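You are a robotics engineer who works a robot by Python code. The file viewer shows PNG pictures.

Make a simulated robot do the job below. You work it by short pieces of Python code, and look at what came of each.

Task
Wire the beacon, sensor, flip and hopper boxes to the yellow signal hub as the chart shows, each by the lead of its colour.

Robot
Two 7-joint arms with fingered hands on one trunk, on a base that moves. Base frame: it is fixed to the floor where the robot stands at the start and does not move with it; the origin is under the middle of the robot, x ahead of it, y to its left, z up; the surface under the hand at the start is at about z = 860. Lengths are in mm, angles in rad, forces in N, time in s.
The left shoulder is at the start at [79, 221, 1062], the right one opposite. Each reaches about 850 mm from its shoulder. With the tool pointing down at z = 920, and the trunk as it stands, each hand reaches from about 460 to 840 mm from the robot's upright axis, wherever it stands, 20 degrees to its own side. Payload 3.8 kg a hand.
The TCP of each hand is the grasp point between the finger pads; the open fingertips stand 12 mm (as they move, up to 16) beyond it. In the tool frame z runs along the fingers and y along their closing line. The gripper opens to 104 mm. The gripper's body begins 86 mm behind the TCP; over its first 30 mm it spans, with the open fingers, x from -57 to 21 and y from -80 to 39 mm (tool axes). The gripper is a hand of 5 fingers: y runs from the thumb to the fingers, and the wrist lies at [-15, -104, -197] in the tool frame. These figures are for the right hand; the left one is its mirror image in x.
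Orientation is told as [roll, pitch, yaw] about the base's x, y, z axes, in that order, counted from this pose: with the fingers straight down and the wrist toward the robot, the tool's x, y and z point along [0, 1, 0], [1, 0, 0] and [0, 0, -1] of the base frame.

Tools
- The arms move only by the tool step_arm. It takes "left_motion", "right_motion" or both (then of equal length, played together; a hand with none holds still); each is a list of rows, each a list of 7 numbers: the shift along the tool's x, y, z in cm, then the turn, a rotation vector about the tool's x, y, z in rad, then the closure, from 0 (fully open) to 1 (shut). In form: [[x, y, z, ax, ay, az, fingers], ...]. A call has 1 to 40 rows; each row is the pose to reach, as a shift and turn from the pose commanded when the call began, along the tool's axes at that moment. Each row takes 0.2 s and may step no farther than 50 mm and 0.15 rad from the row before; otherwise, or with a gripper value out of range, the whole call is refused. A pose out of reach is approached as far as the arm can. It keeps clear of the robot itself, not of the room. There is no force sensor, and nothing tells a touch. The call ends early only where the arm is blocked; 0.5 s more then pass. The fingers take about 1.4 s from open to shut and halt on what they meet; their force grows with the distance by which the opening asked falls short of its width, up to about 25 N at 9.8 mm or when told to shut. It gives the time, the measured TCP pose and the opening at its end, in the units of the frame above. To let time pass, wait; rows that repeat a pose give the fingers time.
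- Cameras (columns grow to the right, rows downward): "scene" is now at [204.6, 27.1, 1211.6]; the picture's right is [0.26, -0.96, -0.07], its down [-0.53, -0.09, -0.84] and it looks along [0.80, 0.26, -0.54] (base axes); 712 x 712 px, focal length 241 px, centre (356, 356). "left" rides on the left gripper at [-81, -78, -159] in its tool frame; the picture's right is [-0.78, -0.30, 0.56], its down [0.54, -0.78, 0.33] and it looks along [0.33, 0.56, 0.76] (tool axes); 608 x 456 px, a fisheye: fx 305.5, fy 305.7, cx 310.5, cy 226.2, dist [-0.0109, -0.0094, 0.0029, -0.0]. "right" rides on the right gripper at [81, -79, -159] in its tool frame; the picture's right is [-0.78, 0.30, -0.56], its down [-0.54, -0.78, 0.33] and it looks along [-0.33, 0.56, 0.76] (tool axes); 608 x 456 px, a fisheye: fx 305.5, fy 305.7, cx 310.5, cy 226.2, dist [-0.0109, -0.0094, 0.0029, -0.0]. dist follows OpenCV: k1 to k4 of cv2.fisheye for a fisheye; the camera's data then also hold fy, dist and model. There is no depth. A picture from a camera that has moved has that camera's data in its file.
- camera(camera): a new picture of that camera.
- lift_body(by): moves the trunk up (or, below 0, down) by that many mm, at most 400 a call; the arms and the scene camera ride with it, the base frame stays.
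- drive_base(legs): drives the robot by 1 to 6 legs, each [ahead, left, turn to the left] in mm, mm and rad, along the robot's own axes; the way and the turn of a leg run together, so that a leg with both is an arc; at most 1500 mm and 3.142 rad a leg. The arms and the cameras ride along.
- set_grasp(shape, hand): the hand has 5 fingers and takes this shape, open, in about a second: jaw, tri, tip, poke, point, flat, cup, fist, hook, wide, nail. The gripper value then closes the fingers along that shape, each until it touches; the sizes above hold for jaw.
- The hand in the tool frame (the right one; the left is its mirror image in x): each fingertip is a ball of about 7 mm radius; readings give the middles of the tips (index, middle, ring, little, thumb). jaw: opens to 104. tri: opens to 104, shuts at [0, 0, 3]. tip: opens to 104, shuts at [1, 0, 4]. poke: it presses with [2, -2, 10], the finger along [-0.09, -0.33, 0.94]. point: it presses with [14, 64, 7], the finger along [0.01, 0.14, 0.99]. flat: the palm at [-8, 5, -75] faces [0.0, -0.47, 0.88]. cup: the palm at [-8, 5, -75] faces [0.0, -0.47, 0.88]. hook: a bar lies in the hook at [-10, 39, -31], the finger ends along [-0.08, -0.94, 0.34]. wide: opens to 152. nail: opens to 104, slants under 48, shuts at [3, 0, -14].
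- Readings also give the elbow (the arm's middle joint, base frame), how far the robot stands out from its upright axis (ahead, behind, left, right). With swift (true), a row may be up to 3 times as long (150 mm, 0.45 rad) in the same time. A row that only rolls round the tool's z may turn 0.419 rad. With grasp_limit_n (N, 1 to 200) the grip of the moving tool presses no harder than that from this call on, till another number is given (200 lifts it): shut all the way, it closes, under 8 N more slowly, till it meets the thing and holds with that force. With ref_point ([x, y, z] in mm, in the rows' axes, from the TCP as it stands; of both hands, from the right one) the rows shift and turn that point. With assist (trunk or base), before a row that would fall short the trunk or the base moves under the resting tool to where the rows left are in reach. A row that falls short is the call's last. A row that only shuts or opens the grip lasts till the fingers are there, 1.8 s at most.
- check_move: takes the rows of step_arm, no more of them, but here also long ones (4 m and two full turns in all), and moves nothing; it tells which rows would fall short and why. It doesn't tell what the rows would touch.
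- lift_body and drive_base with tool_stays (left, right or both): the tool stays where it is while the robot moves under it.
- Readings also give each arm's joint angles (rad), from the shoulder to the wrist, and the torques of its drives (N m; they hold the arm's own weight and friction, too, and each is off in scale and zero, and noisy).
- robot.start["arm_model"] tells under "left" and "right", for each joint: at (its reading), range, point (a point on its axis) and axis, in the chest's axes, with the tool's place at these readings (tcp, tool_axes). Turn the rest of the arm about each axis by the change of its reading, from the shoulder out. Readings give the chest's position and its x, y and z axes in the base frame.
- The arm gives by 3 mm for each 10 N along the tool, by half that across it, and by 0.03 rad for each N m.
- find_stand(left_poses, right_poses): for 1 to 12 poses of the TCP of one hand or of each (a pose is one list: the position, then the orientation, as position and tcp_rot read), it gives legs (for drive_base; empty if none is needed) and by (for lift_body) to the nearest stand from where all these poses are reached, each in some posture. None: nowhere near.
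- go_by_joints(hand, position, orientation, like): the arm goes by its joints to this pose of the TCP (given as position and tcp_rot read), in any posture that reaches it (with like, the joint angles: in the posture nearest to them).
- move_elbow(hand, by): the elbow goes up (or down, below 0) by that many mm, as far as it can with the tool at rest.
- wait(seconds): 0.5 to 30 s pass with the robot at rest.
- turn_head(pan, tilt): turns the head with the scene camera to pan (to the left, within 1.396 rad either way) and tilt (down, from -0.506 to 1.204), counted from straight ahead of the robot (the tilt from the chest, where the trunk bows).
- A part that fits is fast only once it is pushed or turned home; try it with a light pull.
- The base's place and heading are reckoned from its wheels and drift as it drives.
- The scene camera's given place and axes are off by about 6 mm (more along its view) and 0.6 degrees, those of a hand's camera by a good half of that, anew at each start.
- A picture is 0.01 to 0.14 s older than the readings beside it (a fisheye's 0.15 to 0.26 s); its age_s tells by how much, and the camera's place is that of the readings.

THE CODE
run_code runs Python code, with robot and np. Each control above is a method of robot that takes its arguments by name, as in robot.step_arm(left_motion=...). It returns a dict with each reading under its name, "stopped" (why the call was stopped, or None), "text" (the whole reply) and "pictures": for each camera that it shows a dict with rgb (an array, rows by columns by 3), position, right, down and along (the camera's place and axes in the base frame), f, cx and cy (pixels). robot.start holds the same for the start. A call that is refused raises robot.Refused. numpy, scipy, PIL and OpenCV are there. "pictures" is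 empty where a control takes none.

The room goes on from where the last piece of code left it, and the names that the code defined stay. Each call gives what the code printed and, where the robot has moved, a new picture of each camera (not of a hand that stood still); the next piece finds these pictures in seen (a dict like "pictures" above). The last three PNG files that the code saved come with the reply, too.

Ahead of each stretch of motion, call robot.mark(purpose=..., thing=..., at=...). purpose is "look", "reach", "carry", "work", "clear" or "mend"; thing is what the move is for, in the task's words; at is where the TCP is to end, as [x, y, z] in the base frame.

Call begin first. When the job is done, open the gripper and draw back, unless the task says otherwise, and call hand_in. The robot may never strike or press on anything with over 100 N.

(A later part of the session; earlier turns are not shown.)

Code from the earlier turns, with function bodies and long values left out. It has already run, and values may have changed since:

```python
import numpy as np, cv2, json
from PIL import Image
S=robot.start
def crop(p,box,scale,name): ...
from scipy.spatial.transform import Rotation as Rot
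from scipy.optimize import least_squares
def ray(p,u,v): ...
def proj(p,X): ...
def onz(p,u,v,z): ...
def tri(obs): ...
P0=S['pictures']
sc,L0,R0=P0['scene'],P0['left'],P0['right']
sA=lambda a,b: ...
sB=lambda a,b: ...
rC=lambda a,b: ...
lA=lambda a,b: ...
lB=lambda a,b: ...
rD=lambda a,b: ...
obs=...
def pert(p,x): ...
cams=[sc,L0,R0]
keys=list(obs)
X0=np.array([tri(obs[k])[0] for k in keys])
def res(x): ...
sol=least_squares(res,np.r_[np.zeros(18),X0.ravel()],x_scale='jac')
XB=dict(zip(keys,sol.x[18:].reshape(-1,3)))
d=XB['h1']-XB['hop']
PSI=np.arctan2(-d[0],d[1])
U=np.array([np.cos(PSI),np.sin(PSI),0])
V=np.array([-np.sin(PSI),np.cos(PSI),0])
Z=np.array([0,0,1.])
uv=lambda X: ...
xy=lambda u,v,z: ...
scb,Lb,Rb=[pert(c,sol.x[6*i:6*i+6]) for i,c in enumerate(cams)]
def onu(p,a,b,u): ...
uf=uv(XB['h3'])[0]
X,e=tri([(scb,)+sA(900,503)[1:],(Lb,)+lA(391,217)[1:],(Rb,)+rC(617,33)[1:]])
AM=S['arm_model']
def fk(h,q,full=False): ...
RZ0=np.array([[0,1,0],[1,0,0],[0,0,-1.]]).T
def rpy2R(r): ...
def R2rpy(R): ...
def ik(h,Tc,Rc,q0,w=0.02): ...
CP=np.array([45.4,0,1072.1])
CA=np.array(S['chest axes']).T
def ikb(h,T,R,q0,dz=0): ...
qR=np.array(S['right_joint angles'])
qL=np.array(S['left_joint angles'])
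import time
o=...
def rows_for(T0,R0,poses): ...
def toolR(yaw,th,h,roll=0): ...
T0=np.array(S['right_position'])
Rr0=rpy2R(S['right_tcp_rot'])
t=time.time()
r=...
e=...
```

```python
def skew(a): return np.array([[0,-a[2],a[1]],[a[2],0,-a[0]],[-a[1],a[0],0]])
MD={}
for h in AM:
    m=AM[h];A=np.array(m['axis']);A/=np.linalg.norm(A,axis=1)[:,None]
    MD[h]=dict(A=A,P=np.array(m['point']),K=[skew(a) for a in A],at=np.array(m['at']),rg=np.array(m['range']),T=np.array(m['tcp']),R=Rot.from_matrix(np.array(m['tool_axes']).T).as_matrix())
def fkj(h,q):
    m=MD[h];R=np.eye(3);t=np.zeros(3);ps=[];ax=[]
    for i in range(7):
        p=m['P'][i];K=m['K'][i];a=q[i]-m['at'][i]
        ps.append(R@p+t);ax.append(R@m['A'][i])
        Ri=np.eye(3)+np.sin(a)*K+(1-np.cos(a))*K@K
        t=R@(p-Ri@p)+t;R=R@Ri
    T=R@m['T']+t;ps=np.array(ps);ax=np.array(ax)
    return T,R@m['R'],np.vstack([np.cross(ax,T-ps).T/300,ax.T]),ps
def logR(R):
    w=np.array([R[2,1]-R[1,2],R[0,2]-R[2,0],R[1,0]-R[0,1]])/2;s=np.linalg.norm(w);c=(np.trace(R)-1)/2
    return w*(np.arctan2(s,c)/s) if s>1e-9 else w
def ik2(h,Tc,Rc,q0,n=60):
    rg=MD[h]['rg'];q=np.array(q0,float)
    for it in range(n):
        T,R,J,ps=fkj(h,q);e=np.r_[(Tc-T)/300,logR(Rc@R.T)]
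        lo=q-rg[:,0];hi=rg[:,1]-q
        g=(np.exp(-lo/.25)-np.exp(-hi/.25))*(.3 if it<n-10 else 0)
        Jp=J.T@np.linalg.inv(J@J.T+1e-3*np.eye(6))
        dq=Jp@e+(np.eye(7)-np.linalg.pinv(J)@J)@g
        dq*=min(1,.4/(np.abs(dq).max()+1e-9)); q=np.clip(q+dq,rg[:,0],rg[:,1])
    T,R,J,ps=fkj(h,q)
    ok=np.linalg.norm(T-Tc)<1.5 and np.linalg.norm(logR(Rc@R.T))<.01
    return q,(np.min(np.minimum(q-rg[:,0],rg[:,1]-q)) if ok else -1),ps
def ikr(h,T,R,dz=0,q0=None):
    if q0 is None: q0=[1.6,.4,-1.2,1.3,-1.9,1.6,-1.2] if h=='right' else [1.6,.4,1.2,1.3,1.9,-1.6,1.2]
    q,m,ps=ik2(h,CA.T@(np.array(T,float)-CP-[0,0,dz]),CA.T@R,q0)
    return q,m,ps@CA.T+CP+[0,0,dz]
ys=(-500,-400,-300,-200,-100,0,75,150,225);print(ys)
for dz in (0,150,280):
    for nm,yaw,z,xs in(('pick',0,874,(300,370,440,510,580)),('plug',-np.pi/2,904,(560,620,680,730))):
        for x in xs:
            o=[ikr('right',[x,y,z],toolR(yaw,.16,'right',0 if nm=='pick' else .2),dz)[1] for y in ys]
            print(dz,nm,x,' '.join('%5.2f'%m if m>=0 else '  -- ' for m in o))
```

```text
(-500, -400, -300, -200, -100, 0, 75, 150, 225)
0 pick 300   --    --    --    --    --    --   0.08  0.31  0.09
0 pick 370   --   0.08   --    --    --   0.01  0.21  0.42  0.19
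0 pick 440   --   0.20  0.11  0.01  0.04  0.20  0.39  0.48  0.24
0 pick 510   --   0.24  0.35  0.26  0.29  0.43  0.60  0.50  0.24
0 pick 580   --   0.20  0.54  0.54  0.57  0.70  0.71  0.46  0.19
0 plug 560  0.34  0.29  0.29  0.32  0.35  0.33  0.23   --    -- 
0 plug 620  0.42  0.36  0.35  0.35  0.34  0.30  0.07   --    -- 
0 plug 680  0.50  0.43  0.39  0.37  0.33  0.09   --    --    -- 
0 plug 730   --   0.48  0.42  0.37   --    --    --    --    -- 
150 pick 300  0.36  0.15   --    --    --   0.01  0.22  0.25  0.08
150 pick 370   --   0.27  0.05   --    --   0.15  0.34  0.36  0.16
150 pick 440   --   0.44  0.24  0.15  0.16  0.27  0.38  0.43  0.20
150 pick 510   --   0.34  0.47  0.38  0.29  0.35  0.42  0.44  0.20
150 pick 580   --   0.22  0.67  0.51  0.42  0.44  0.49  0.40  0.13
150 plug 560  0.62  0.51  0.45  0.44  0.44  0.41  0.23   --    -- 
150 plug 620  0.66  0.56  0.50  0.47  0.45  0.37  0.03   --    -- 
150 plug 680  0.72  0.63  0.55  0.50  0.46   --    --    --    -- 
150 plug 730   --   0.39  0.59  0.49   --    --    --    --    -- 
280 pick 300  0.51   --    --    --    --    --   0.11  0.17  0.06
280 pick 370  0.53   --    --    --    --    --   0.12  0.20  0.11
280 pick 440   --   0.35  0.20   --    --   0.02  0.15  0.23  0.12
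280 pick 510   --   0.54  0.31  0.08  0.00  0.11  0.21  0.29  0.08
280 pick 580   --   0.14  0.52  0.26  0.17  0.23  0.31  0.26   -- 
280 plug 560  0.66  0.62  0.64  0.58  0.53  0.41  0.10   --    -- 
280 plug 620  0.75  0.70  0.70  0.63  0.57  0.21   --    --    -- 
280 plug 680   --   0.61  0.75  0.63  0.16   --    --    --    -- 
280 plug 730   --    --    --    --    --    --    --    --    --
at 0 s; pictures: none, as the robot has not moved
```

```python
robot.mark(purpose='reach',thing='plug of the first lead',at=[584,79,874])
r=robot.set_grasp(shape='tri',hand='right')
print(r['text'])
```

```text
t: 0.9
left_position: [338.7, 418.2, 1218.5]
left_tcp_rot: [0.0, -0.001, 0.0]
left_width: 103.4
left_shape: jaw
left_fingertips: [[-5.6, 58.3, 2.1], [10.7, 58.7, 4.0], [28.1, 60.1, -0.8], [43.5, 57.4, -18.7], [-0.5, -59.3, 2.5]]
left_joint angles: [0.243, 1.707, 1.124, 1.765, 1.785, -2.007, 0.349]
left_joint torques: [5.09, 10.94, 4.24, -0.91, -0.19, 0.74, 0.06]
left_elbow: [93.7, 506.7, 1127.8]
right_position: [567.6, -5.5, 1167.4]
right_tcp_rot: [0.0, -0.001, 0.001]
right_width: 102.1
right_shape: tri
right_fingertips: [[9.4, 57.6, 3.4], [-9.4, 58.8, 4.1], [-25.0, -7.5, -50.0], [-36.0, -10.0, -55.7], [0.2, -58.6, 1.4]]
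right_joint angles: [2.197, 0.244, -1.148, 1.307, -1.922, 1.834, -2.182]
right_joint torques: [14.67, 0.36, 6.42, -0.86, -0.74, -0.5, -0.07]
right_elbow: [347.9, -266.0, 1182.8]
trunk travel left (down, up): [-150.0, 306.0]
robot x, y, heading: [-4.2, 0.1, 0.004]
stands out: [643.0, 316.0, 569.0, 343.0]
chest position: [41.1, 0.0, 1072.2]
chest axes: [[0.97, 0.0, -0.2429], [0.0, 1.0, -0.0001], [0.2429, 0.0001, 0.97]]
head pan, tilt: [0.276, 0.33]
at 1 s; pictures: scene
```

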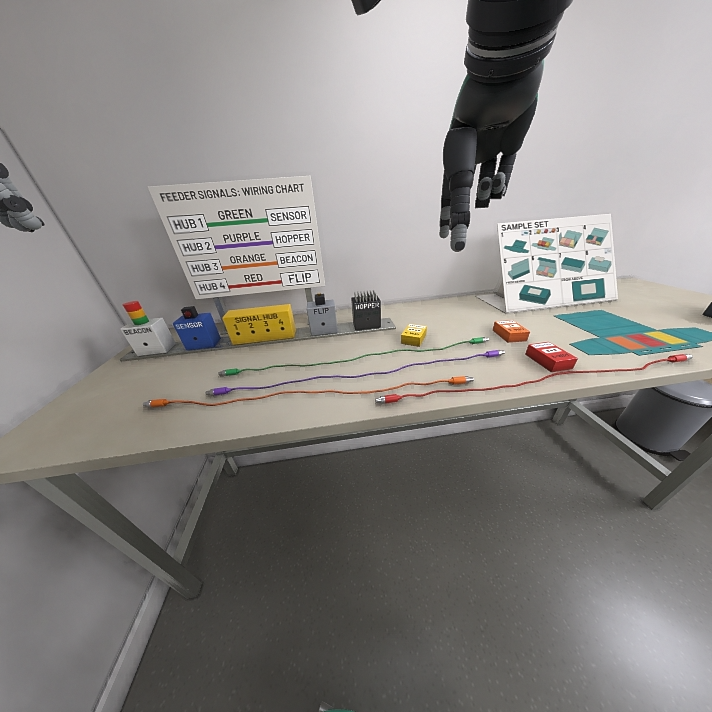

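```python
def inrob(st,u,v,z):
    c,s=np.cos(st[2]),np.sin(st[2]);du,dv=u-st[0],v-st[1]
    return np.array([c*du+s*dv,-s*du+c*dv,z])
tasks=[('g',749,224,874,0,0),('p',673,226,874,0,0),('o',657,354,874,0,0),('h1',885,239,904,-np.pi/2,.2),('h1s',770,239,930,-np.pi/2,.2),('h4',885,107,904,-np.pi/2,.2),('h4s',770,107,930,-np.pi/2,.2)]
for dz in (0,100):
  for st in [(225,250,0),(225,220,.1),(215,200,.17),(215,170,.26),(200,150,.35),(230,150,.35),(210,110,.45)]:
    o=[ikr('right',inrob(st,u,v,z),toolR(yaw-st[2],.16,'right',ro),dz)[1] for n,u,v,z,yaw,ro in tasks]
    print(dz,st,' '.join('%5.2f'%m if m>=0 else '  -- ' for m in o))
print('left')
for T,pit,yaw in [((339,418,1218),0,0),((450,330,1200),0,0),((450,330,1200),-.5,0),((520,300,1150),-.5,0),((480,330,1150),-.9,0),((500,330,1100),-.9,0),((450,330,1150),-.5,.4),((560,300,1200),-.4,0)]:
    R=rpy2R([0,pit,yaw]); q,m,ps=ikr('left',T,R,0,qL); print(T,pit,yaw,round(m,2),'elbow',ps[3].round(),'wrist',ps[5].round(),q)
```

```text
0 (225, 250, 0)  0.44  0.18  0.45  0.27  0.32  0.35  0.31
0 (225, 220, 0.1)  0.40  0.16  0.46  0.27  0.30  0.33  0.29
0 (215, 200, 0.17)  0.40  0.17  0.49  0.26  0.29  0.32  0.27
0 (215, 170, 0.26)  0.38  0.16  0.51  0.26  0.28  0.30  0.25
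0 (200, 150, 0.35)  0.39  0.18  0.53  0.25  0.26  0.28  0.22
0 (230, 150, 0.35)  0.30  0.10  0.47  0.26  0.27  0.28  0.21
0 (210, 110, 0.45)  0.37  0.17  0.53  0.24  0.25  0.26  0.19
100 (225, 250, 0)  0.45  0.24  0.50  0.31  0.39  0.43  0.39
100 (225, 220, 0.1)  0.44  0.21  0.51  0.35  0.38  0.41  0.37
100 (215, 200, 0.17)  0.44  0.23  0.54  0.35  0.37  0.40  0.36
100 (215, 170, 0.26)  0.43  0.22  0.56  0.34  0.36  0.39  0.34
100 (200, 150, 0.35)  0.44  0.23  0.58  0.34  0.35  0.38  0.32
100 (230, 150, 0.35)  0.35  0.16  0.52  0.35  0.36  0.37  0.31
100 (210, 110, 0.45)  0.42  0.23  0.57  0.33  0.34  0.36  0.30
left
(339, 418, 1218) 0 0 0.33 elbow [   7.  478. 1181.] wrist [ 235.  433. 1415.] [ 1.03  2.05  0.08  1.78  2.09 -1.68  0.22]
(450, 330, 1200) 0 0 0.46 elbow [ 105.  473. 1212.] wrist [ 346.  345. 1397.] [ 0.25  2.04  0.74  1.76  1.94 -1.55  0.48]
(450, 330, 1200) -0.5 0 0.33 elbow [ 101.  513. 1091.] wrist [ 264.  345. 1323.] [ 0.22  1.58  0.99  2.18  1.47 -1.42  0.63]
(520, 300, 1150) -0.5 0 0.33 elbow [ 114.  507. 1121.] wrist [ 334.  315. 1273.] [ 0.08  1.71  0.83  2.18  1.31 -1.16  0.79]
(480, 330, 1150) -0.9 0 0.0 elbow [ 84. 495. 956.] wrist [ 261.  345. 1191.] [ 0.08  1.13  0.9   2.51  0.91 -1.08  0.64]
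(500, 330, 1100) -0.9 0 -1 elbow [ 75. 478. 920.] wrist [ 284.  350. 1141.] [ 0.03  1.    0.76  2.51  0.74 -0.98  0.61]
(450, 330, 1150) -0.5 0.4 0.13 elbow [ 101.  508. 1121.] wrist [ 273.  271. 1273.] [ 0.32  1.7   0.75  2.38  1.18 -1.61  1.13]
(560, 300, 1200) -0.4 0 0.58 elbow [ 143.  478. 1191.] wrist [ 387.  315. 1341.] [-0.07  1.99  0.96  1.85  1.54 -1.15  0.67]
at 1 s; pictures: none, as the robot has not moved
```

```python
from scipy.spatial.transform import Slerp
from scipy.interpolate import CubicSpline
last=r; LOG=[]; GR={'left':0.,'right':0.}
def pose(h,r=None):
    r=r or last; return np.array(r[h+'_position'],float),rpy2R(r[h+'_tcp_rot'])
def path(h,wps,vmax=38,wmax=.125,n=None,gspan=(0,1)):
    """wps: list of (T,R); smooth path from the present pose; returns (T,R) list"""
    T0,R0=pose(h); Ts=[T0]+[np.array(w[0],float) for w in wps]; Rs=[R0]+[w[1] for w in wps]
    seg=[max(np.linalg.norm(Ts[i+1]-Ts[i])/vmax,np.linalg.norm(logR(Rs[i+1]@Rs[i].T))/wmax,1e-3) for i in range(len(wps))]
    s=np.r_[0,np.cumsum(seg)]; L=s[-1]
    if n is None: n=max(1,int(np.ceil(L+(2 if L>2 else 0.3))))
    v=np.ones(n)
    if n>=5: v[0]=v[-1]=.35; v[1]=v[-2]=.75
    elif n>=3: v[0]=v[-1]=.6
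    t=np.cumsum(v)/v.sum()*L; t[-1]=L
    from scipy.interpolate import PchipInterpolator
    P=PchipInterpolator(s,np.array(Ts))(t) if len(wps)>1 else np.array([Ts[0]+(Ts[1]-Ts[0])*x/L for x in t])
    RR=Slerp(s,Rot.from_matrix(np.array(Rs)))(np.clip(t,0,L)).as_matrix()
    return list(zip(P,RR))
def mkrows(h,pp,g=None,gspan=(0,1)):
    T0,R0=pose(h); g0=GR[h]; g=g0 if g is None else g; n=len(pp)
    gs=[g0+(g-g0)*np.clip(((i+1)/n-gspan[0])/(gspan[1]-gspan[0]),0,1) for i in range(n)]
    return rows_for(T0,R0,[(T,R,gg) for (T,R),gg in zip(pp,gs)])
def show(r,h):
    print('t',r['t'],'stopped',r['stopped'],h,r[h+'_position'],r[h+'_tcp_rot'],'w',r[h+'_width'],'tips',[r[h+'_fingertips'][i] for i in(0,1,4)],'q',r[h+'_joint angles'],'elbow',r[h+'_elbow'])
def play(rows,**kw):
    global last
    r=robot.step_arm(**{h+'_motion':v for h,v in rows.items()},**kw); last=r; LOG.append(r)
    for h,v in rows.items(): GR[h]=v[-1][6]; show(r,h)
    extra=[l for l in r['text'].split('\n') if 'short' in l or 'block' in l]
    if extra: print(extra)
    return r
def go(h,wps,g=None,gspan=(0,1),check=True,vmax=38,wmax=.125,n=None,**kw):
    rows=mkrows(h,path(h,wps,vmax,wmax,n),g,gspan)
    if check:
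        c=robot.check_move(**{h+'_motion':rows})
        if 'short' in c['text']: print('NOT MOVED',c['text']); return None
    return play({h:rows},**kw)
VIEWS=[]
def snap(cam,tag=''):
    r=robot.camera(camera=cam); p=dict(r['pictures'][cam]); p['tag']=tag;p['cam']=cam
    for k in ('position','right','down','along'): p[k]=np.array(p[k],float)
    p['read']=last; p['reply']=r; VIEWS.append(p); return p
P0['right']['read']=S;P0['left']['read']=S;P0['scene']['read']=S
TH=0.14
robot.mark(purpose='reach',thing='red lead, left plug',at=[584,79,874])
r=go('right',[([584,79,985],toolR(0.40,TH,'right'))],g=0.62)
v1=snap('right','rL high'); print(v1['reply'].keys(),v1['age_s'])
c=proj(v1,[584,79,870]);print(c)
crop(v1,(int(c[0])-70,int(c[1])-60,int(c[0])+70,int(c[1])+60),8,'a.png')
```

```text
t 3.1 stopped None right [583.2, 80.7, 986.2] [0.14, 0.003, 0.403] w 40.2 tips [[7.8, 26.3, 3.9], [-9.0, 26.0, 4.2], [-0.1, -28.3, 3.2]] q [1.812, 0.297, -1.23, 1.513, -1.969, 1.365, -2.311] elbow [367.6, -281.2, 1069.6]
dict_keys(['stopped', 'text', 'taken', 'pictures']) 0.223
[257.93 310.25]
at 3 s; pictures: scene, right, a.png
```

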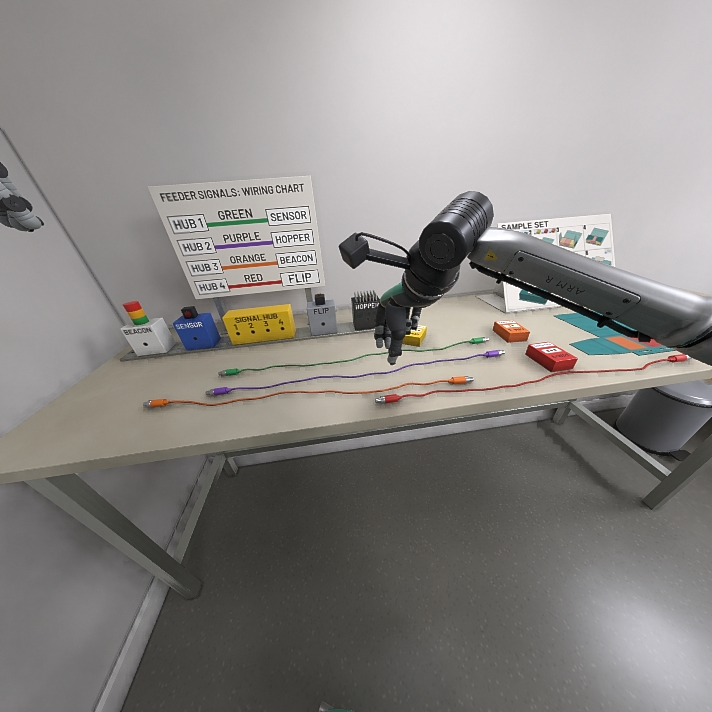

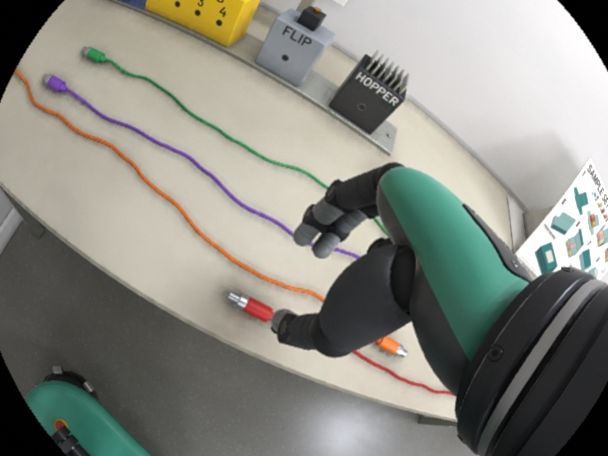

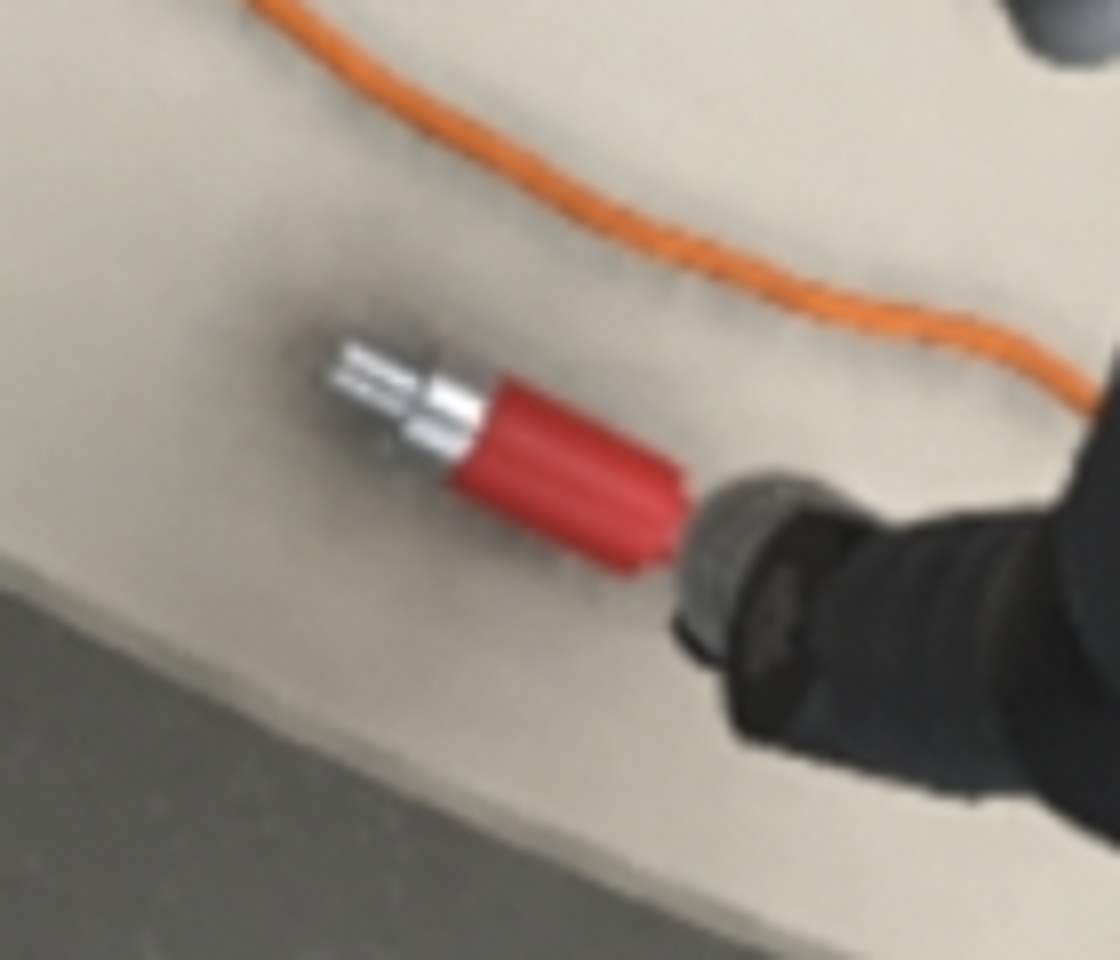

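```python
from scipy.ndimage import gaussian_filter, binary_dilation
def camR(p): return np.array([p['right'],p['down'],p['along']]).T
MNT={}
for h in('left','right'):
    T,R=pose(h,S); MNT[h]=(R.T@(P0[h]['position']-T),R.T@camR(P0[h])); print(h,MNT[h][0],MNT[h][1].round(4).tolist())
T,R=pose('right'); print(R.T@(v1['position']-T),(R.T@camR(v1)).round(4).tolist())
def toolpose(p):
    h=p.get('cam'); t,Rm=MNT[h]; R=Rot.from_matrix(camR(p)@Rm.T).as_matrix(); return p['position']-R@t,R
P0['right']['cam']='right';P0['left']['cam']='left';P0['scene']['cam']='scene'
def rays(p,uu,vv):
    x=(uu-p['cx'])/p['f']; y=(vv-p['cy'])/p.get('fy',p['f'])
    if p.get('model')=='fisheye':
        r=np.hypot(x,y)+1e-12;k=p['dist'];th=r.copy()
        for i in range(8): th=r/(1+k[0]*th**2+k[1]*th**4+k[2]*th**6)
        s=np.sin(th)/r; d=np.stack([x*s,y*s,np.cos(th)],-1)
    else:
        d=np.stack([x,y,np.ones_like(x)],-1); d/=np.linalg.norm(d,axis=-1,keepdims=True)
    return d@camR(p).T
# plug frame: origin at the middle of the coloured body, s toward the nose
PM=dict(rb=7.8,hb=12.5,rn=7.3,ln=8.,rt=4.8,lt=10.,rc0=5.,rc1=2.6,lc=10.)
def segs(m):
    a=m['hb'];return [(-a-m['lc'],-a,m['rc1'],m['rc0'],1),(-a,a,m['rb'],m['rb'],1),(a,a+m['ln'],m['rn'],m['rn'],2),(a+m['ln'],a+m['ln']+m['lt'],m['rt'],m['rt'],3)]
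def cast(o,D,C,a,m):
    w=o-C; ws=w@a; wp=w-ws*a; ds=D@a; dp=D-ds[...,None]*a
    best=np.full(ds.shape,1e9); lab=np.zeros(ds.shape,int)
    dd=(dp*dp).sum(-1); dw=dp@wp; ww=wp@wp
    for s0,s1,r0,r1,l in segs(m):
        k=(r1-r0)/(s1-s0); r_=r0+k*(ws-s0)
        A=dd-(k*ds)**2;B=dw-r_*k*ds;Cq=ww-r_**2;disc=B*B-A*Cq
        t=(-B-np.sqrt(np.maximum(disc,0)))/A; s=ws+t*ds
        ok=(disc>0)&(s>=s0)&(s<=s1)&(t<best)&(t>0); best[ok]=t[ok];lab[ok]=l
        for sc_,rr in((s0,r0),(s1,r1)):
            t=(sc_-ws)/np.where(abs(ds)<1e-9,1e-9,ds); ok=(ww+2*t*dw+t*t*dd<rr*rr)&(t<best)&(t>0); best[ok]=t[ok];lab[ok]=l
    return lab
def axis(yaw,pit): return np.array([np.cos(yaw)*np.cos(pit),np.sin(yaw)*np.cos(pit),np.sin(pit)])
def overlay(p,plugs=(),pts=(),c=None,half=(45,40),scale=10,m=None,name=None):
    m=m or PM
    if c is None: c=proj(p,plugs[0][0] if plugs else pts[0])
    x0,y0=int(c[0])-half[0],int(c[1])-half[1]; W,H=2*half[0],2*half[1]
    im=np.array(Image.fromarray(p['rgb']).crop((x0,y0,x0+W,y0+H)).resize((W*scale,H*scale),Image.BICUBIC))
    if plugs:
        uu,vv=np.meshgrid(x0+(np.arange(W*scale)+.5)/scale,y0+(np.arange(H*scale)+.5)/scale); D=rays(p,uu,vv)
        for C,a in plugs:
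            lab=cast(p['position'],D,np.array(C,float),a,m); e=(lab!=np.roll(lab,1,0))|(lab!=np.roll(lab,1,1)); im[e]=(0,255,255)
    for X in pts:
        q=(proj(p,X)-[x0,y0])*scale; cv2.drawMarker(im,(int(q[0]),int(q[1])),(255,0,255),cv2.MARKER_CROSS,12,1)
    cv2.putText(im,'%d,%d x%d'%(x0,y0,scale),(4,16),0,.5,(255,255,255),1)
    if name: Image.fromarray(im).save(name)
    return im
def side(ims,name): 
    H=max(i.shape[0] for i in ims); Image.fromarray(np.hstack([np.pad(i,((0,H-i.shape[0]),(0,4),(0,0))) for i in ims])).save(name)
def chroma(rgb,col):
    f=rgb.astype(float); R_,G_,B_=f[...,0],f[...,1],f[...,2]
    return {'r':R_-G_,'o':R_-B_-15,'g':G_-R_,'p':B_-G_+10}[col]
def prep(p,C,a,col,mm=24,excl=None):
    c=proj(p,C); k=p['f']/np.linalg.norm(C-p['position']); n=int(mm*k)+3
    x0,y0=int(c[0])-n,int(c[1])-n; sub=p['rgb'][y0:y0+2*n,x0:x0+2*n]; SS=4
    uu,vv=np.meshgrid(x0+(np.arange(2*n*SS)+.5)/SS,y0+(np.arange(2*n*SS)+.5)/SS); D=rays(p,uu,vv)
    ch=chroma(sub,col); d=dict(p=p,D=D,n=n,SS=SS,x0=x0,y0=y0,sub=sub)
    m0=rend(d,C,a,PM); core=ch[m0>.8]; top=np.percentile(core,40); bg=np.median(ch[m0<.02])
    d['obs']=np.clip((ch-bg)/(top-bg),0,1)
    dark=(sub.max(-1)<85)&(d['obs']<.25)
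    w=binary_dilation(m0>.3,iterations=3)&~binary_dilation(dark,iterations=1)
    if excl is not None: w&=~excl[y0:y0+2*n,x0:x0+2*n]
    d['w']=w; return d
def rend(d,C,a,m):
    lab=cast(d['p']['position'],d['D'],np.array(C,float),a,m)==1; n=2*d['n'];SS=d['SS']
    return gaussian_filter(lab.reshape(n,SS,n,SS).mean((1,3)),.8)
def gn(f,x,steps,it=8):
    x=np.array(x,float);steps=np.array(steps,float)
    for i in range(it):
        r0=f(x);J=np.array([(f(x+np.eye(len(x))[j]*steps[j])-f(x-np.eye(len(x))[j]*steps[j]))/(2*steps[j]) for j in range(len(x))]).T
        dx=-np.linalg.lstsq(J,r0,rcond=None)[0]; x+=dx*min(1,8/(np.abs(dx/steps).max()+1e-9))
    return x,np.sqrt(np.mean(f(x)**2))
def fit_table(views,C,yaw,col,z=None,free=()):
    C=np.array(C,float); m=dict(PM)
    for rep in range(2):
        ds=[prep(p,C,axis(yaw,0),col) for p in views]
        def f(x):
            mm=dict(m); mm.update(zip(free,x[4:])); Cc=np.r_[x[:2],x[2] if z is None else z]
            return np.concatenate([(rend(d,Cc,axis(x[3],0),mm)-d['obs'])[d['w']] for d in ds])
        x,e=gn(f,np.r_[C,yaw,[m[k] for k in free]],[.3,.3,.3,.02]+[.2]*len(free),5)
        C=np.r_[x[:2],x[2] if z is None else z];yaw=x[3];m.update(zip(free,x[4:]))
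    return C,yaw,e,m
C,yaw,e,m=fit_table([P0['right'],v1],[584.5,79.3,870],.4+np.pi/2,'r',free=('rb','hb'))
print(C,yaw-np.pi/2,e,m)
side([overlay(p,[(C,axis(yaw,0))],half=(35,30),m=m) for p in (P0['right'],v1)],'a.png')
```

```text
left [ -81.1   -78.54 -158.18] [[-0.7755, 0.536, 0.3337], [-0.2984, -0.7768, 0.5547], [0.5565, 0.3305, 0.7622]]
right [  82.78  -79.18 -158.32] [[-0.7767, -0.5336, -0.3347], [0.2954, -0.7778, 0.5548], [-0.5564, 0.3321, 0.7616]]
[  81.55  -80.06 -158.03] [[-0.7763, -0.5341, -0.3351], [0.2946, -0.7771, 0.5562], [-0.5574, 0.333, 0.7605]]
[589.44  79.05 855.61] 0.408318770299259 0.1560162674511251 {'rb': np.float64(7.998284794879179), 'hb': np.float64(13.4315195525989), 'rn': 7.3, 'ln': 8.0, 'rt': 4.8, 'lt': 10.0, 'rc0': 5.0, 'rc1': 2.6, 'lc': 10.0}
at 3 s; pictures: a.png
```

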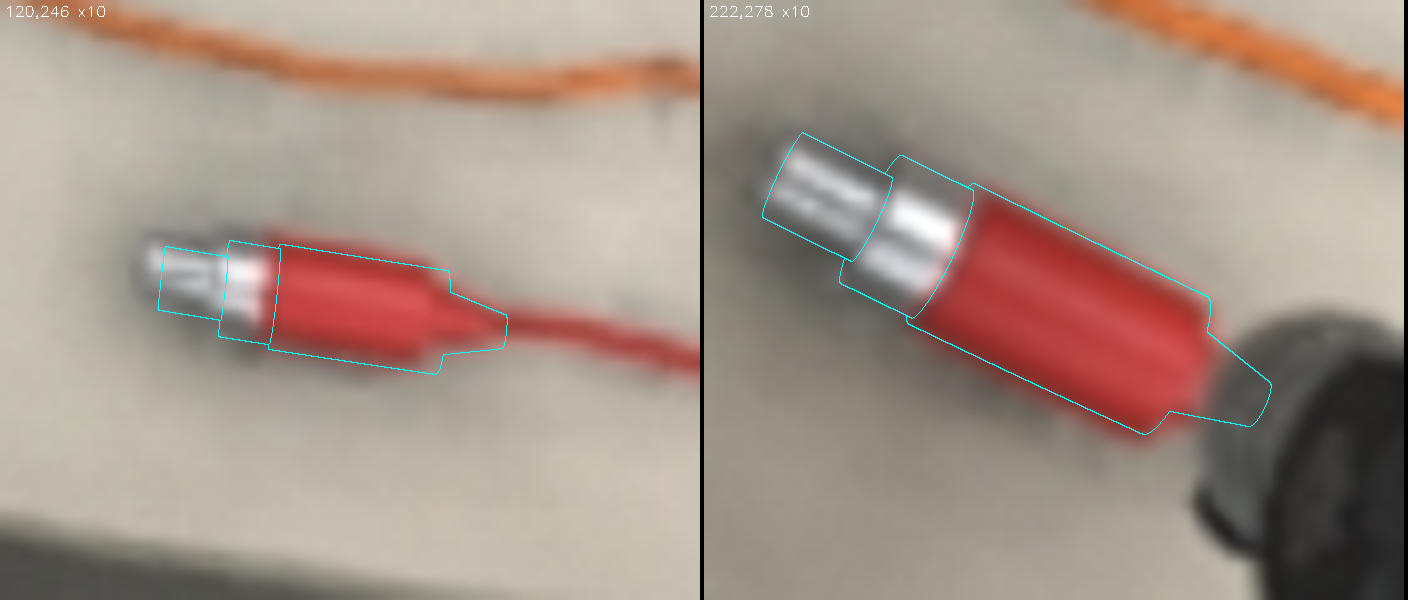

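```python
print(list(last['pictures'].keys()))
for nm,p in [('step',last['pictures'].get('right')),('v1',v1),('seen',seen['right']),('again',robot.camera(camera='right')['pictures']['right'])]:
    if p is not None: print(nm,p['position'],np.array(p['along']).tolist(),np.array(p['right']).tolist(),p['age_s'])
for nm,p in [('start',sc),('seen',seen['scene'])]: print(nm,p['position'],np.array(p['along']).tolist())
def fkb(h,r):
    T,R=fk(h,r[h+'_joint angles']);A=np.array(r['chest axes']).T
    return A@T+r['chest position'],A@R
for r_ in (S,last):
    for h in('left','right'):
        T,R=fkb(h,r_);T2,R2=pose(h,r_);print(h,T,T2,np.round(logR(R@R2.T),4).tolist())
print(last['text'])
print(v1['reply']['text'],v1['reply']['taken'])
```

```text
[]
v1 [ 487.   103.5 1154.3] [0.5979, 0.0096, -0.8015] [0.6042, -0.6626, 0.4427] 0.223
seen [ 487.   103.5 1154.3] [0.5979, 0.0096, -0.8015] [0.6042, -0.6626, 0.4427] 0.223
again [ 487.   103.5 1154.3] [0.5979, 0.0096, -0.8015] [0.6042, -0.6626, 0.4427] 0.223
start [ 204.6   27.1 1211.6] [0.8044, 0.2582, -0.5351]
seen [ 204.5   27.1 1211.6] [0.8044, 0.2582, -0.535]
left [ 339.23  417.82 1219.14] [ 338.8  418.2 1218.5] [0.0015, 0.001, -0.0005]
right [ 567.35   -4.68 1168.5 ] [ 567.7   -5.5 1167.3] [-0.0002, -0.0002, 0.0007]
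left [ 339.04  418.19 1219.73] [ 338.5  418.1 1218.8] [-0.0003, -0.0002, 0.0004]
right [582.97  79.19 986.52] [583.2  80.7 986.2] [0.0014, -0.0013, -0.0012]
t: 3.1
left_position: [338.5, 418.1, 1218.8]
left_tcp_rot: [0.0, -0.001, 0.0]
left_width: 103.4
left_shape: jaw
left_fingertips: [[-5.6, 58.3, 2.1], [10.7, 58.7, 4.0], [28.1, 60.1, -0.8], [43.5, 57.4, -18.7], [-0.5, -59.3, 2.5]]
left_joint angles: [0.244, 1.707, 1.124, 1.763, 1.785, -2.007, 0.349]
left_joint torques: [5.09, 11.09, 3.63, -0.62, -0.19, 0.72, 0.09]
left_elbow: [93.7, 506.7, 1127.8]
right_position: [583.2, 80.7, 986.2]
right_tcp_rot: [0.14, 0.003, 0.403]
right_width: 40.2
right_shape: tri
right_fingertips: [[7.8, 26.3, 3.9], [-9.0, 26.0, 4.2], [-25.2, -7.5, -54.5], [-36.6, -7.7, -62.4], [-0.1, -28.3, 3.2]]
right_joint angles: [1.812, 0.297, -1.23, 1.513, -1.969, 1.365, -2.311]
right_joint torques: [16.12, -0.89, 7.46, 0.97, -0.56, -0.69, 0.0]
right_elbow: [367.6, -281.2, 1069.6]
right joints allow a turn about the tool's z of: [1.571, -0.524]
trunk travel left (down, up): [-150.0, 306.0]
robot x, y, heading: [-4.2, 0.1, 0.004]
stands out: [648.0, 316.0, 569.0, 352.0]
chest position: [41.1, 0.0, 1072.2]
chest axes: [[0.9701, 0.0, -0.2429], [0.0, 1.0, -0.0001], [0.2429, 0.0001, 0.9701]]
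head pan, tilt: [0.276, 0.33]
taken
at 3 s; pictures: none, as the robot has not moved
```

```python
PM.update(rb=8.0,hb=13.0)
def plug2d(p,C,yaw,col,it=5):
    """pixel of the plug's middle, by a fit across the line of sight"""
    C=np.array(C,float); d0=C-p['position'];d0/=np.linalg.norm(d0);e1=np.cross(d0,Z);e1/=np.linalg.norm(e1);e2=np.cross(d0,e1)
    k=np.linalg.norm(C-p['position'])/p['f']
    for rep in range(2):
        d=prep(p,C,axis(yaw,0),col)
        f=lambda x:(rend(d,C+x[0]*e1+x[1]*e2,axis(x[2],0),PM)-d['obs'])[d['w']]
        x,e=gn(f,[0,0,yaw],[.5*k,.5*k,.03],it); C=C+x[0]*e1+x[1]*e2;yaw=x[2]
    return proj(p,C),C,yaw,e
def blob(p,c,rad=4.5):
    c=np.array(c,float);g=p['rgb'].astype(float).mean(-1)
    for it in range(4):
        n=int(rad)+3;x0,y0=int(c[0])-n,int(c[1])-n
        yy,xx=np.mgrid[y0:y0+2*n+1,x0:x0+2*n+1];s=g[yy,xx];rr=np.hypot(xx+.5-c[0],yy+.5-c[1])
        bg=np.median(s[(rr>rad)&(rr<rad+2)]);w=np.clip(bg-s,0,None)*(rr<=rad);w=np.clip(w-.25*w.max(),0,None)
        c=np.array([((xx+.5)*w).sum(),((yy+.5)*w).sum()])/w.sum()
    return c
PL={'gL':('g',.39+np.pi/2),'pL':('p',.39+np.pi/2),'oL':('o',.39+np.pi/2),'rL':('r',.4+np.pi/2),'gR':('g',.39-np.pi/2),'pR':('p',.39-np.pi/2),'oR':('o',.39-np.pi/2)}
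OB=[];ims=[]
for k in keys:
    for (p,u,v) in obs[k]+([(v1,)+tuple(proj(v1,XB[k]))] if k in('h3','h4','flip','hop','gL','pL','rL') else []):
        if k in PL:
            c,C,yw,e=plug2d(p,onz(p,u,v,869),PL[k][1],PL[k][0]); print(k,p['cam'],c-[u,v],round(yw,2),round(e,2)); sg=.3
            if p is v1: ims.append(overlay(p,[(C,axis(yw,0))],half=(22,22)))
        elif k[0]=='h' and k[:3]!='hub' or k=='flip': c=blob(p,(u,v),3.5 if p is not v1 else 4.5); print(k,p['cam'],c-[u,v]); sg=.25 if k!='hop' else .5
        else: c=np.array([u,v]);sg=.7
        OB.append((k,p,c,sg))
side(ims,'a.png')
```

```text
h1 scene [0.09 0.11]
h1 left [0.09 0.26]
h2 scene [ 0.33 -0.07]
h2 left [0.12 0.18]
h2 right [-0.06  0.27]
h3 scene [0.1 0.1]
h3 left [ 0.19 -0.01]
h3 right [-0.03  0.17]
h3 right [ 1.29 -2.5 ]
h4 scene [0.01 0.06]
h4 left [ 0.04 -0.09]
h4 right [0.08 0.26]
h4 right [ 1.47 -2.32]
flip scene [ 0.22 -0.03]
flip left [0.01 0.02]
flip right [0.07 0.25]
flip right [ 1.88 -1.92]
hop scene [0.28 0.21]
hop left [0.3  0.17]
hop right [0.28 0.46]
hop right [ 2.45 -0.7 ]
gL scene [ 0.23 -0.23] 1.96 0.05
gL left [-0.19 -0.29] 1.95 0.08
gL right [ 2.03 -2.17] 1.97 0.12
pL scene [0.38 0.09] 1.99 0.06
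pL left [-0.03 -0.49] 1.95 0.11
pL right [ 2.23 -1.59] 1.98 0.13
oL scene [ 2.09 -0.15] 1.85 0.07
oL left [ 0.27 -0.77] 1.86 0.09
gR scene [-0.21 -0.11] -1.16 0.06
gR left [-0.46  0.46] -1.22 0.1
pR scene [-0.34 -0.1 ] -1.21 0.1
pR left [-0.49  0.61] -1.21 0.13
pR right [-0.91 -0.21] -1.18 0.12
oR scene [-0.99 -0.54] -1.26 0.1
oR left [-0.63  0.82] -1.3 0.12
oR right [-1.51 -0.69] -1.29 0.12
rL scene [-0.52  0.04] 1.96 0.09
rL left [-0.09  0.63] 1.94 0.11
rL right [0.31 0.24] 1.96 0.1
rL right [-0.56 -0.11] 1.97 0.13
at 3 s; pictures: a.png
```

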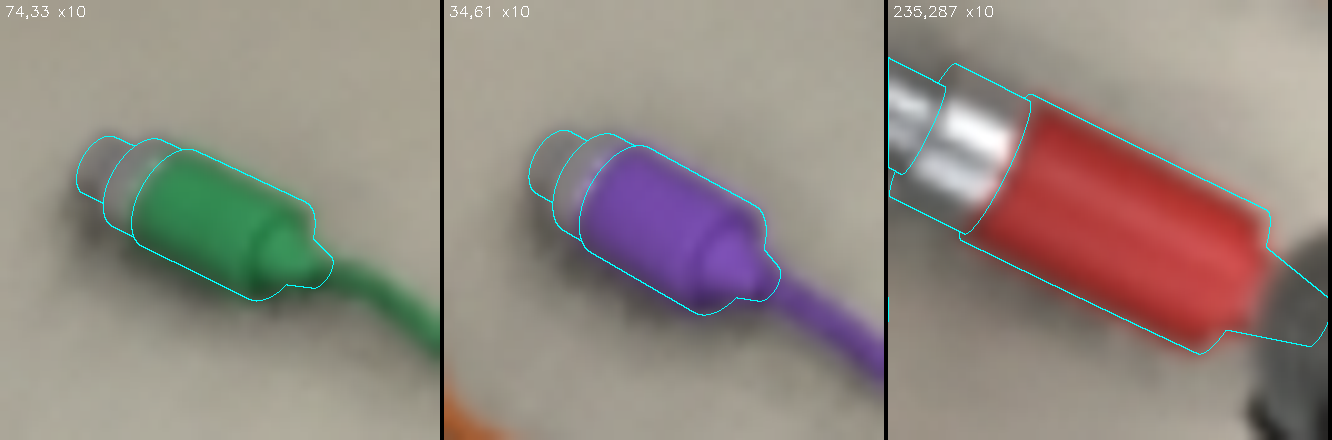

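```python
def corr(p,mnt,nz=None):
    """camera corrected by a mount error (camera axes) and a pose error of this view (base axes)"""
    q=dict(p);Rc=camR(p);R=Rc@Rot.from_rotvec(mnt[3:6]).as_matrix();pos=np.array(p['position'])+Rc@mnt[:3]
    if nz is not None: R=Rot.from_rotvec(nz[3:]).as_matrix()@R;pos=pos+nz[:3]
    q['position']=pos;q['right'],q['down'],q['along']=R.T
    if len(mnt)>6: q['f']=p['f']*(1+mnt[6]); q['fy']=p.get('fy',p['f'])*(1+mnt[6])
    return q
def BA(OB,X0,groups,extra=None,fsig=1e-4,verbose=True):
    ks=list(X0);vs=[]
    for k,p,c,s in OB:
        if not any(p is v for v in vs): vs.append(p)
    vi=[[i for i,v in enumerate(vs) if v is o[1]][0] for o in OB];cn=['scene','left','right'];nv=len(vs)
    def unpack(x): return dict(zip(cn,x[:21].reshape(3,7))),x[21:21+6*nv].reshape(nv,6),dict(zip(ks,x[21+6*nv:].reshape(-1,3)))
    def f(x):
        M,N,X=unpack(x);cs=[corr(v,M[v['cam']],N[i]) for i,v in enumerate(vs)]
        r=[(proj(cs[i],X[k])-c)/s for i,(k,p,c,s) in zip(vi,OB)]
        r+=[M['scene']/[3,3,6,.007,.007,.007,fsig],M['left']/[2,2,3,.004,.004,.004,fsig],M['right']/[2,2,3,.004,.004,.004,fsig],(N/[.7,.7,.7,.0015,.0015,.0015]).ravel()]
        for g,s in groups:
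            z=np.array([X[k][2] for k in g]);r.append((z-z.mean())/s)
        if extra: r.append(np.array(extra(X,M,cs)))
        return np.concatenate(r)
    s=least_squares(f,np.r_[np.zeros(21+6*nv),np.array([X0[k] for k in ks]).ravel()],x_scale='jac',loss='soft_l1',f_scale=2)
    M,N,X=unpack(s.x);cov=np.linalg.inv(s.jac.T@s.jac);sd=unpack(np.sqrt(np.diag(cov)))
    if verbose:
        print('cost',round(s.cost,1),'n',len(OB)*2)
        for c in cn: print(c,M[c][:3],M[c][3:6]*57.3,'f%',round(M[c][6]*100,2),'sd',sd[0][c][:3],sd[0][c][3:6]*57.3)
    return M,[(v,N[i]) for i,v in enumerate(vs)],X,sd[2],f(s.x)[:2*len(OB)].reshape(-1,2)
socks=['h1','h2','h3','h4','flip','hop']
for fs in(1e-4,.01):
    M,N,X,sd,rs=BA(OB,XB,[(list(PL),.2),(socks,.3)],fsig=fs)
    print([ (o[0],o[1]['cam'],r_.round(1)) for o,r_ in zip(OB,rs) if abs(r_).max()>2])
    for k in X: print(k,X[k],uv(X[k]),sd[k])
    print([n for v,n in N])
```

```text
cost 14.7 n 100
scene [-0.72 -1.89 10.3 ] [0.55 0.37 0.45] f% 0.0 sd [1.97 2.14 2.15] [0.19 0.2  0.14]
left [0.72 0.28 0.1 ] [ 0.23  0.18 -0.28] f% -0.0 sd [1.73 1.67 2.09] [0.18 0.16 0.17]
right [1.25 0.54 1.25] [-0.23 -0.24 -0.28] f% -0.0 sd [1.63 1.59 2.19] [0.18 0.16 0.17]
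[('hubTR', 'scene', array([-2.8, -0.2]))]
h1 [744.21 558.08 908.7 ] [899.99 235.2  908.7 ] [3.65 3.21 3.42]
h2 [760.63 517.29 908.69] [899.77 191.23 908.69] [3.6  2.96 3.41]
h3 [776.94 476.6  908.66] [899.48 147.39 908.66] [3.61 2.76 3.41]
h4 [793.26 435.83 908.68] [899.17 103.47 908.68] [3.65 2.58 3.41]
flip [839.13 321.29 908.64] [898.32 -19.91 908.64] [3.79 2.22 3.41]
hop [890.58 192.17 908.65] [ 897.11 -158.9   908.65] [4.11 2.22 3.42]
gL [609.21 486.12 872.86] [747.81 219.63 872.86] [2.78 2.64 3.33]
pL [538.63 459.56 872.86] [672.43 221.74 872.86] [2.43 2.45 3.32]
oL [478.44 572.31 872.85] [659.34 348.87 872.85] [2.44 3.11 3.33]
gR [ 856.46 -119.58  872.85] [ 747.64 -434.59  872.85] [3.99 3.17 3.33]
pR [ 790.44 -144.27  872.84] [ 677.18 -432.48  872.84] [3.44 3.11 3.33]
oR [667.08 -55.25 872.85] [ 596.64 -303.41  872.85] [2.72 2.45 3.33]
rL [582.86  78.59 872.88] [ 569.29 -147.67  872.88] [2.27 1.8  3.32]
railR [920.27 109.3  867.16] [ 893.26 -246.84  867.16] [5.84 2.61 5.11]
hubTR [807.6  410.9  960.52] [903.02  74.97 960.52] [4.54 2.98 3.89]
hubBR [805.22 410.48 875.25] [900.65  75.48 875.25] [4.5  3.03 4.48]
[array([ 0.13,  0.07,  0.03,  0.  , -0.  , -0.  ]), array([-0.05, -0.05, -0.06, -0.  , -0.  ,  0.  ]), array([-0.31, -0.36,  0.26,  0.  ,  0.  , -0.  ]), array([ 0.22,  0.33, -0.22, -0.  ,  0.  ,  0.  ])]
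cost 13.4 n 100
scene [-0.98 -1.76  5.23] [0.55 0.37 0.45] f% 0.68 sd [2.   2.17 3.9 ] [0.2  0.2  0.14]
left [0.72 0.03 0.77] [ 0.14  0.11 -0.25] f% -0.33 sd [1.74 1.69 2.51] [0.19 0.17 0.16]
right [1.17 0.38 1.53] [-0.27 -0.22 -0.25] f% -0.19 sd [1.65 1.59 2.41] [0.19 0.19 0.17]
[('hubTR', 'scene', array([-2.8, -0.2]))]
h1 [745.03 559.63 908.29] [901.34 236.32 908.29] [3.71 3.47 3.54]
h2 [761.37 518.7  908.3 ] [900.99 192.24 908.3 ] [3.66 3.18 3.54]
h3 [777.67 477.86 908.28] [900.63 148.28 908.28] [3.66 2.94 3.53]
h4 [794.01 436.92 908.3 ] [900.28 104.2  908.3 ] [3.7  2.71 3.53]
flip [839.93 321.94 908.24] [899.3  -19.61 908.24] [3.86 2.24 3.53]
hop [891.4  192.39 908.25] [ 897.96 -159.    908.25] [4.19 2.2  3.54]
gL [609.19 487.21 872.72] [748.2  220.64 872.72] [2.79 2.79 3.39]
pL [538.41 460.62 872.72] [672.62 222.8  872.72] [2.47 2.59 3.38]
oL [477.94 573.72 872.72] [659.41 350.37 872.72] [2.49 3.32 3.39]
gR [ 856.57 -119.75  872.72] [ 747.67 -434.79  872.72] [4.   3.42 3.39]
pR [ 790.45 -144.66  872.71] [ 677.04 -432.85  872.71] [3.45 3.34 3.39]
oR [666.96 -55.48 872.71] [ 596.44 -303.59  872.71] [2.73 2.55 3.39]
rL [582.69  78.67 872.73] [ 569.17 -147.53  872.73] [2.29 1.81 3.38]
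railR [920.9  109.38 866.84] [ 893.87 -247.    866.84] [5.9  2.63 5.16]
hubTR [808.34 411.81 960.31] [904.04  75.54 960.31] [4.6  3.06 4.  ]
hubBR [806.03 411.5  874.74] [901.78  76.12 874.74] [4.56 3.13 4.58]
[array([ 0.09,  0.08,  0.05,  0.  , -0.  , -0.  ]), array([-0.01, -0.05, -0.08, -0.  , -0.  ,  0.  ]), array([-0.27, -0.41,  0.27,  0.  ,  0.  , -0.  ]), array([ 0.18,  0.39, -0.23, -0.  ,  0.  ,  0.  ])]
at 3 s; pictures: none, as the robot has not moved
```

```python
M,N,X,sd,rs=BA(OB,XB,[(list(PL),.2),(socks,.3)],fsig=.004,verbose=False)
C=X['rL'].copy();yaw=1.965;a=axis(yaw,0);Rg=toolR(yaw-np.pi/2,TH,'right')
Tg=C-1.5*a+0.7*Rg[:,1]
r=go('right',[(np.r_[Tg[:2],904],Rg)],g=0.66,vmax=25)
v2=snap('right','rL low'); s2=snap('scene','rL low')
q2=corr(v2,M['right'])
print(toolpose(v2)[0],fkb('right',last)[0])
T,R=pose('right');tips=[T+R@np.array(t) for t in last['right_fingertips']]
overlay(q2,[(C,a)],pts=[tips[0],tips[1],tips[4]],half=(65,55),scale=9,name='a.png')
overlay(corr(s2,M['scene']),[(C,a)],pts=[tips[0],tips[1],tips[4]],half=(30,30),scale=14,name='b.png');
```

```text
t 4.8 stopped None right [584.5, 78.1, 902.8] [0.14, 0.001, 0.395] w 35.4 tips [[7.6, 25.4, 3.4], [-8.9, 24.0, 4.7], [0.0, -25.4, 3.3]] q [1.677, 0.339, -1.304, 1.576, -2.093, 1.255, -2.264] elbow [364.3, -292.4, 1029.7]
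[587.05  77.44 902.57] [585.65  76.67 904.69]
at 5 s; pictures: scene, right, a.png, b.png
```

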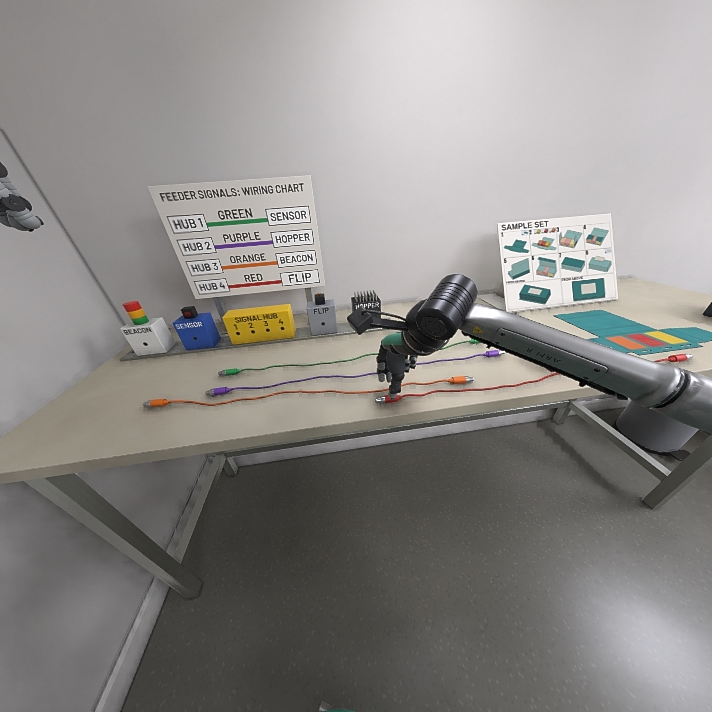

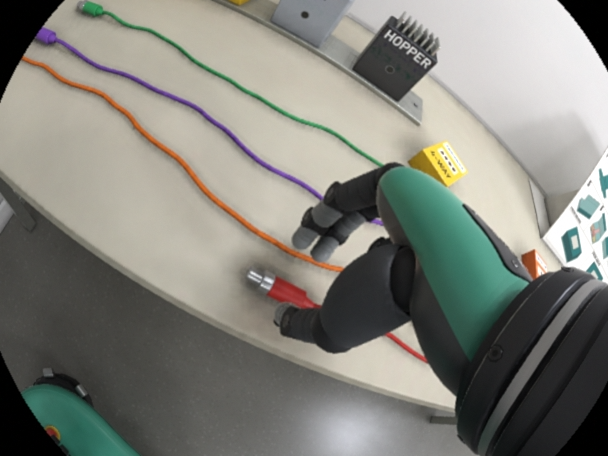

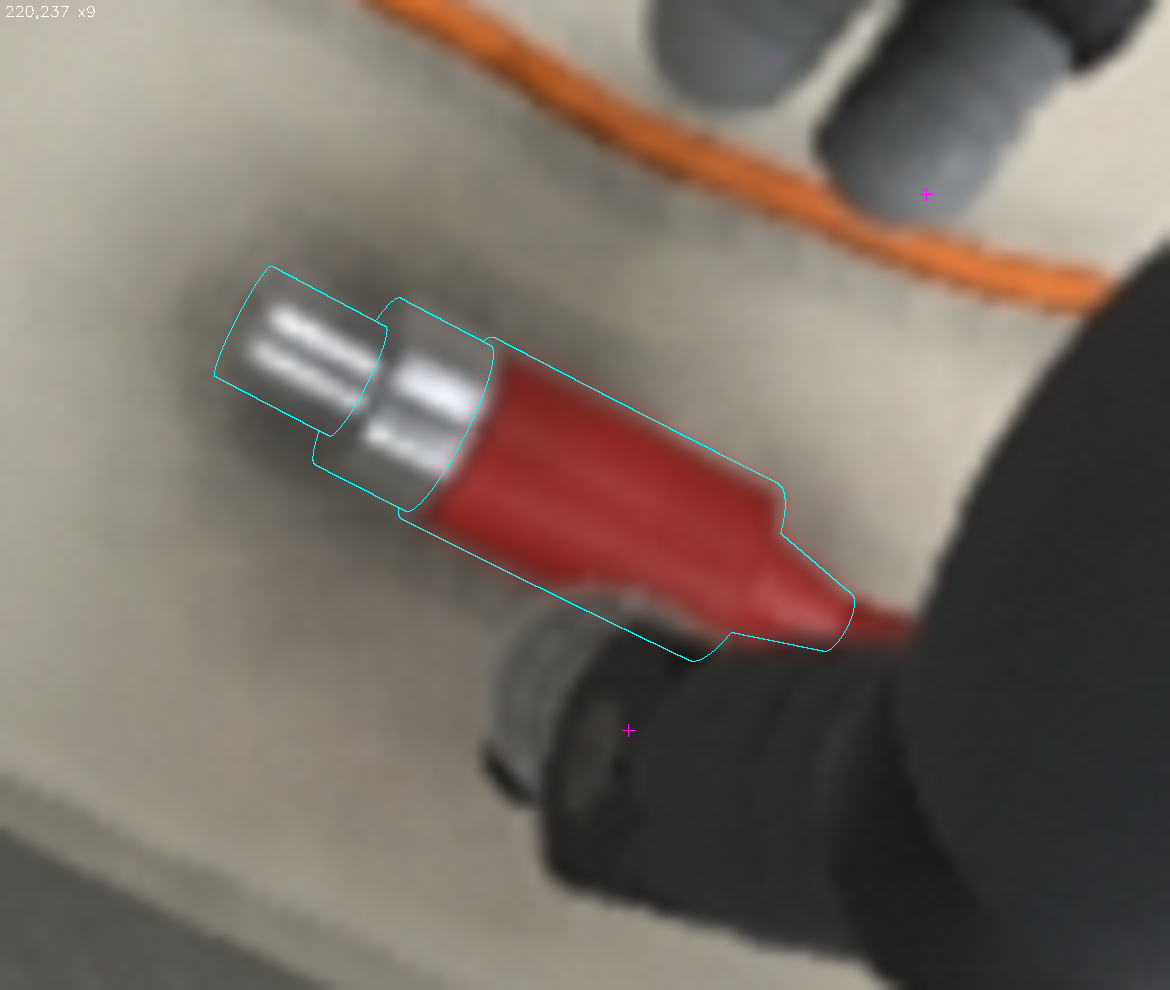

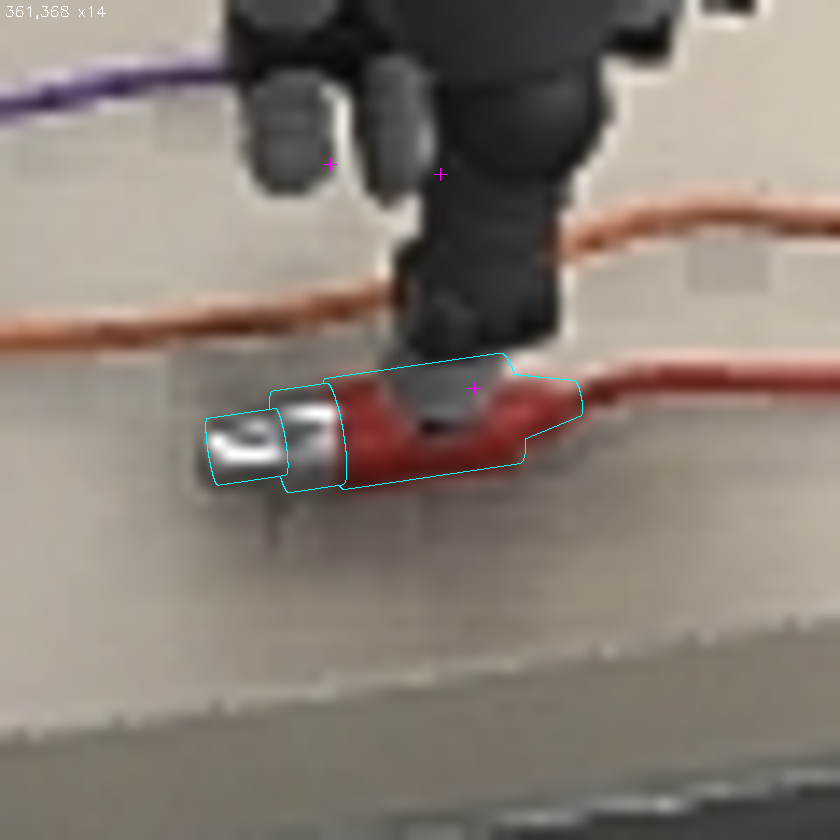

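```python
def tipsW(h,r):
    T,R=pose(h,r); return np.array([T+R@np.array(t) for t in r[h+'_fingertips']])
def circ(p,pts,c,half,scale,rad=7,gam=.6):
    im=overlay(p,pts=pts,c=c,half=half,scale=scale); im=(255*(im/255.)**gam).astype(np.uint8).copy(); x0,y0=int(c[0])-half[0],int(c[1])-half[1]
    for Xp in pts:
        d=Xp-p['position'];d/=np.linalg.norm(d);e1=np.cross(d,[.1,.2,1]);e1/=np.linalg.norm(e1);e2=np.cross(d,e1);t=np.linspace(0,6.29,60)[:,None]
        q=(proj(p,Xp+rad*(np.cos(t)*e1+np.sin(t)*e2))-[x0,y0])*scale; cv2.polylines(im,[q.astype(np.int32)],True,(255,255,0),1)
    return im
tw=tipsW('right',last)[[0,1,4]]
side([circ(v2,tw,(303,275),(42,60),9),circ(v1,tipsW('right',v1['read'])[[0,1,4]],(303,275),(42,60),9)],'a.png')
side([circ(s2,tw,(392,384),(22,22),16),circ(sc,tipsW('right',S),(468,222),(36,36),10)],'b.png')
side([circ(R0,tipsW('right',S),(335,212),(35,30),10),circ(R0,tipsW('right',S),(272,365),(25,25),10)],'c.png')
```

```text
at 5 s; pictures: a.png, b.png, c.png
```

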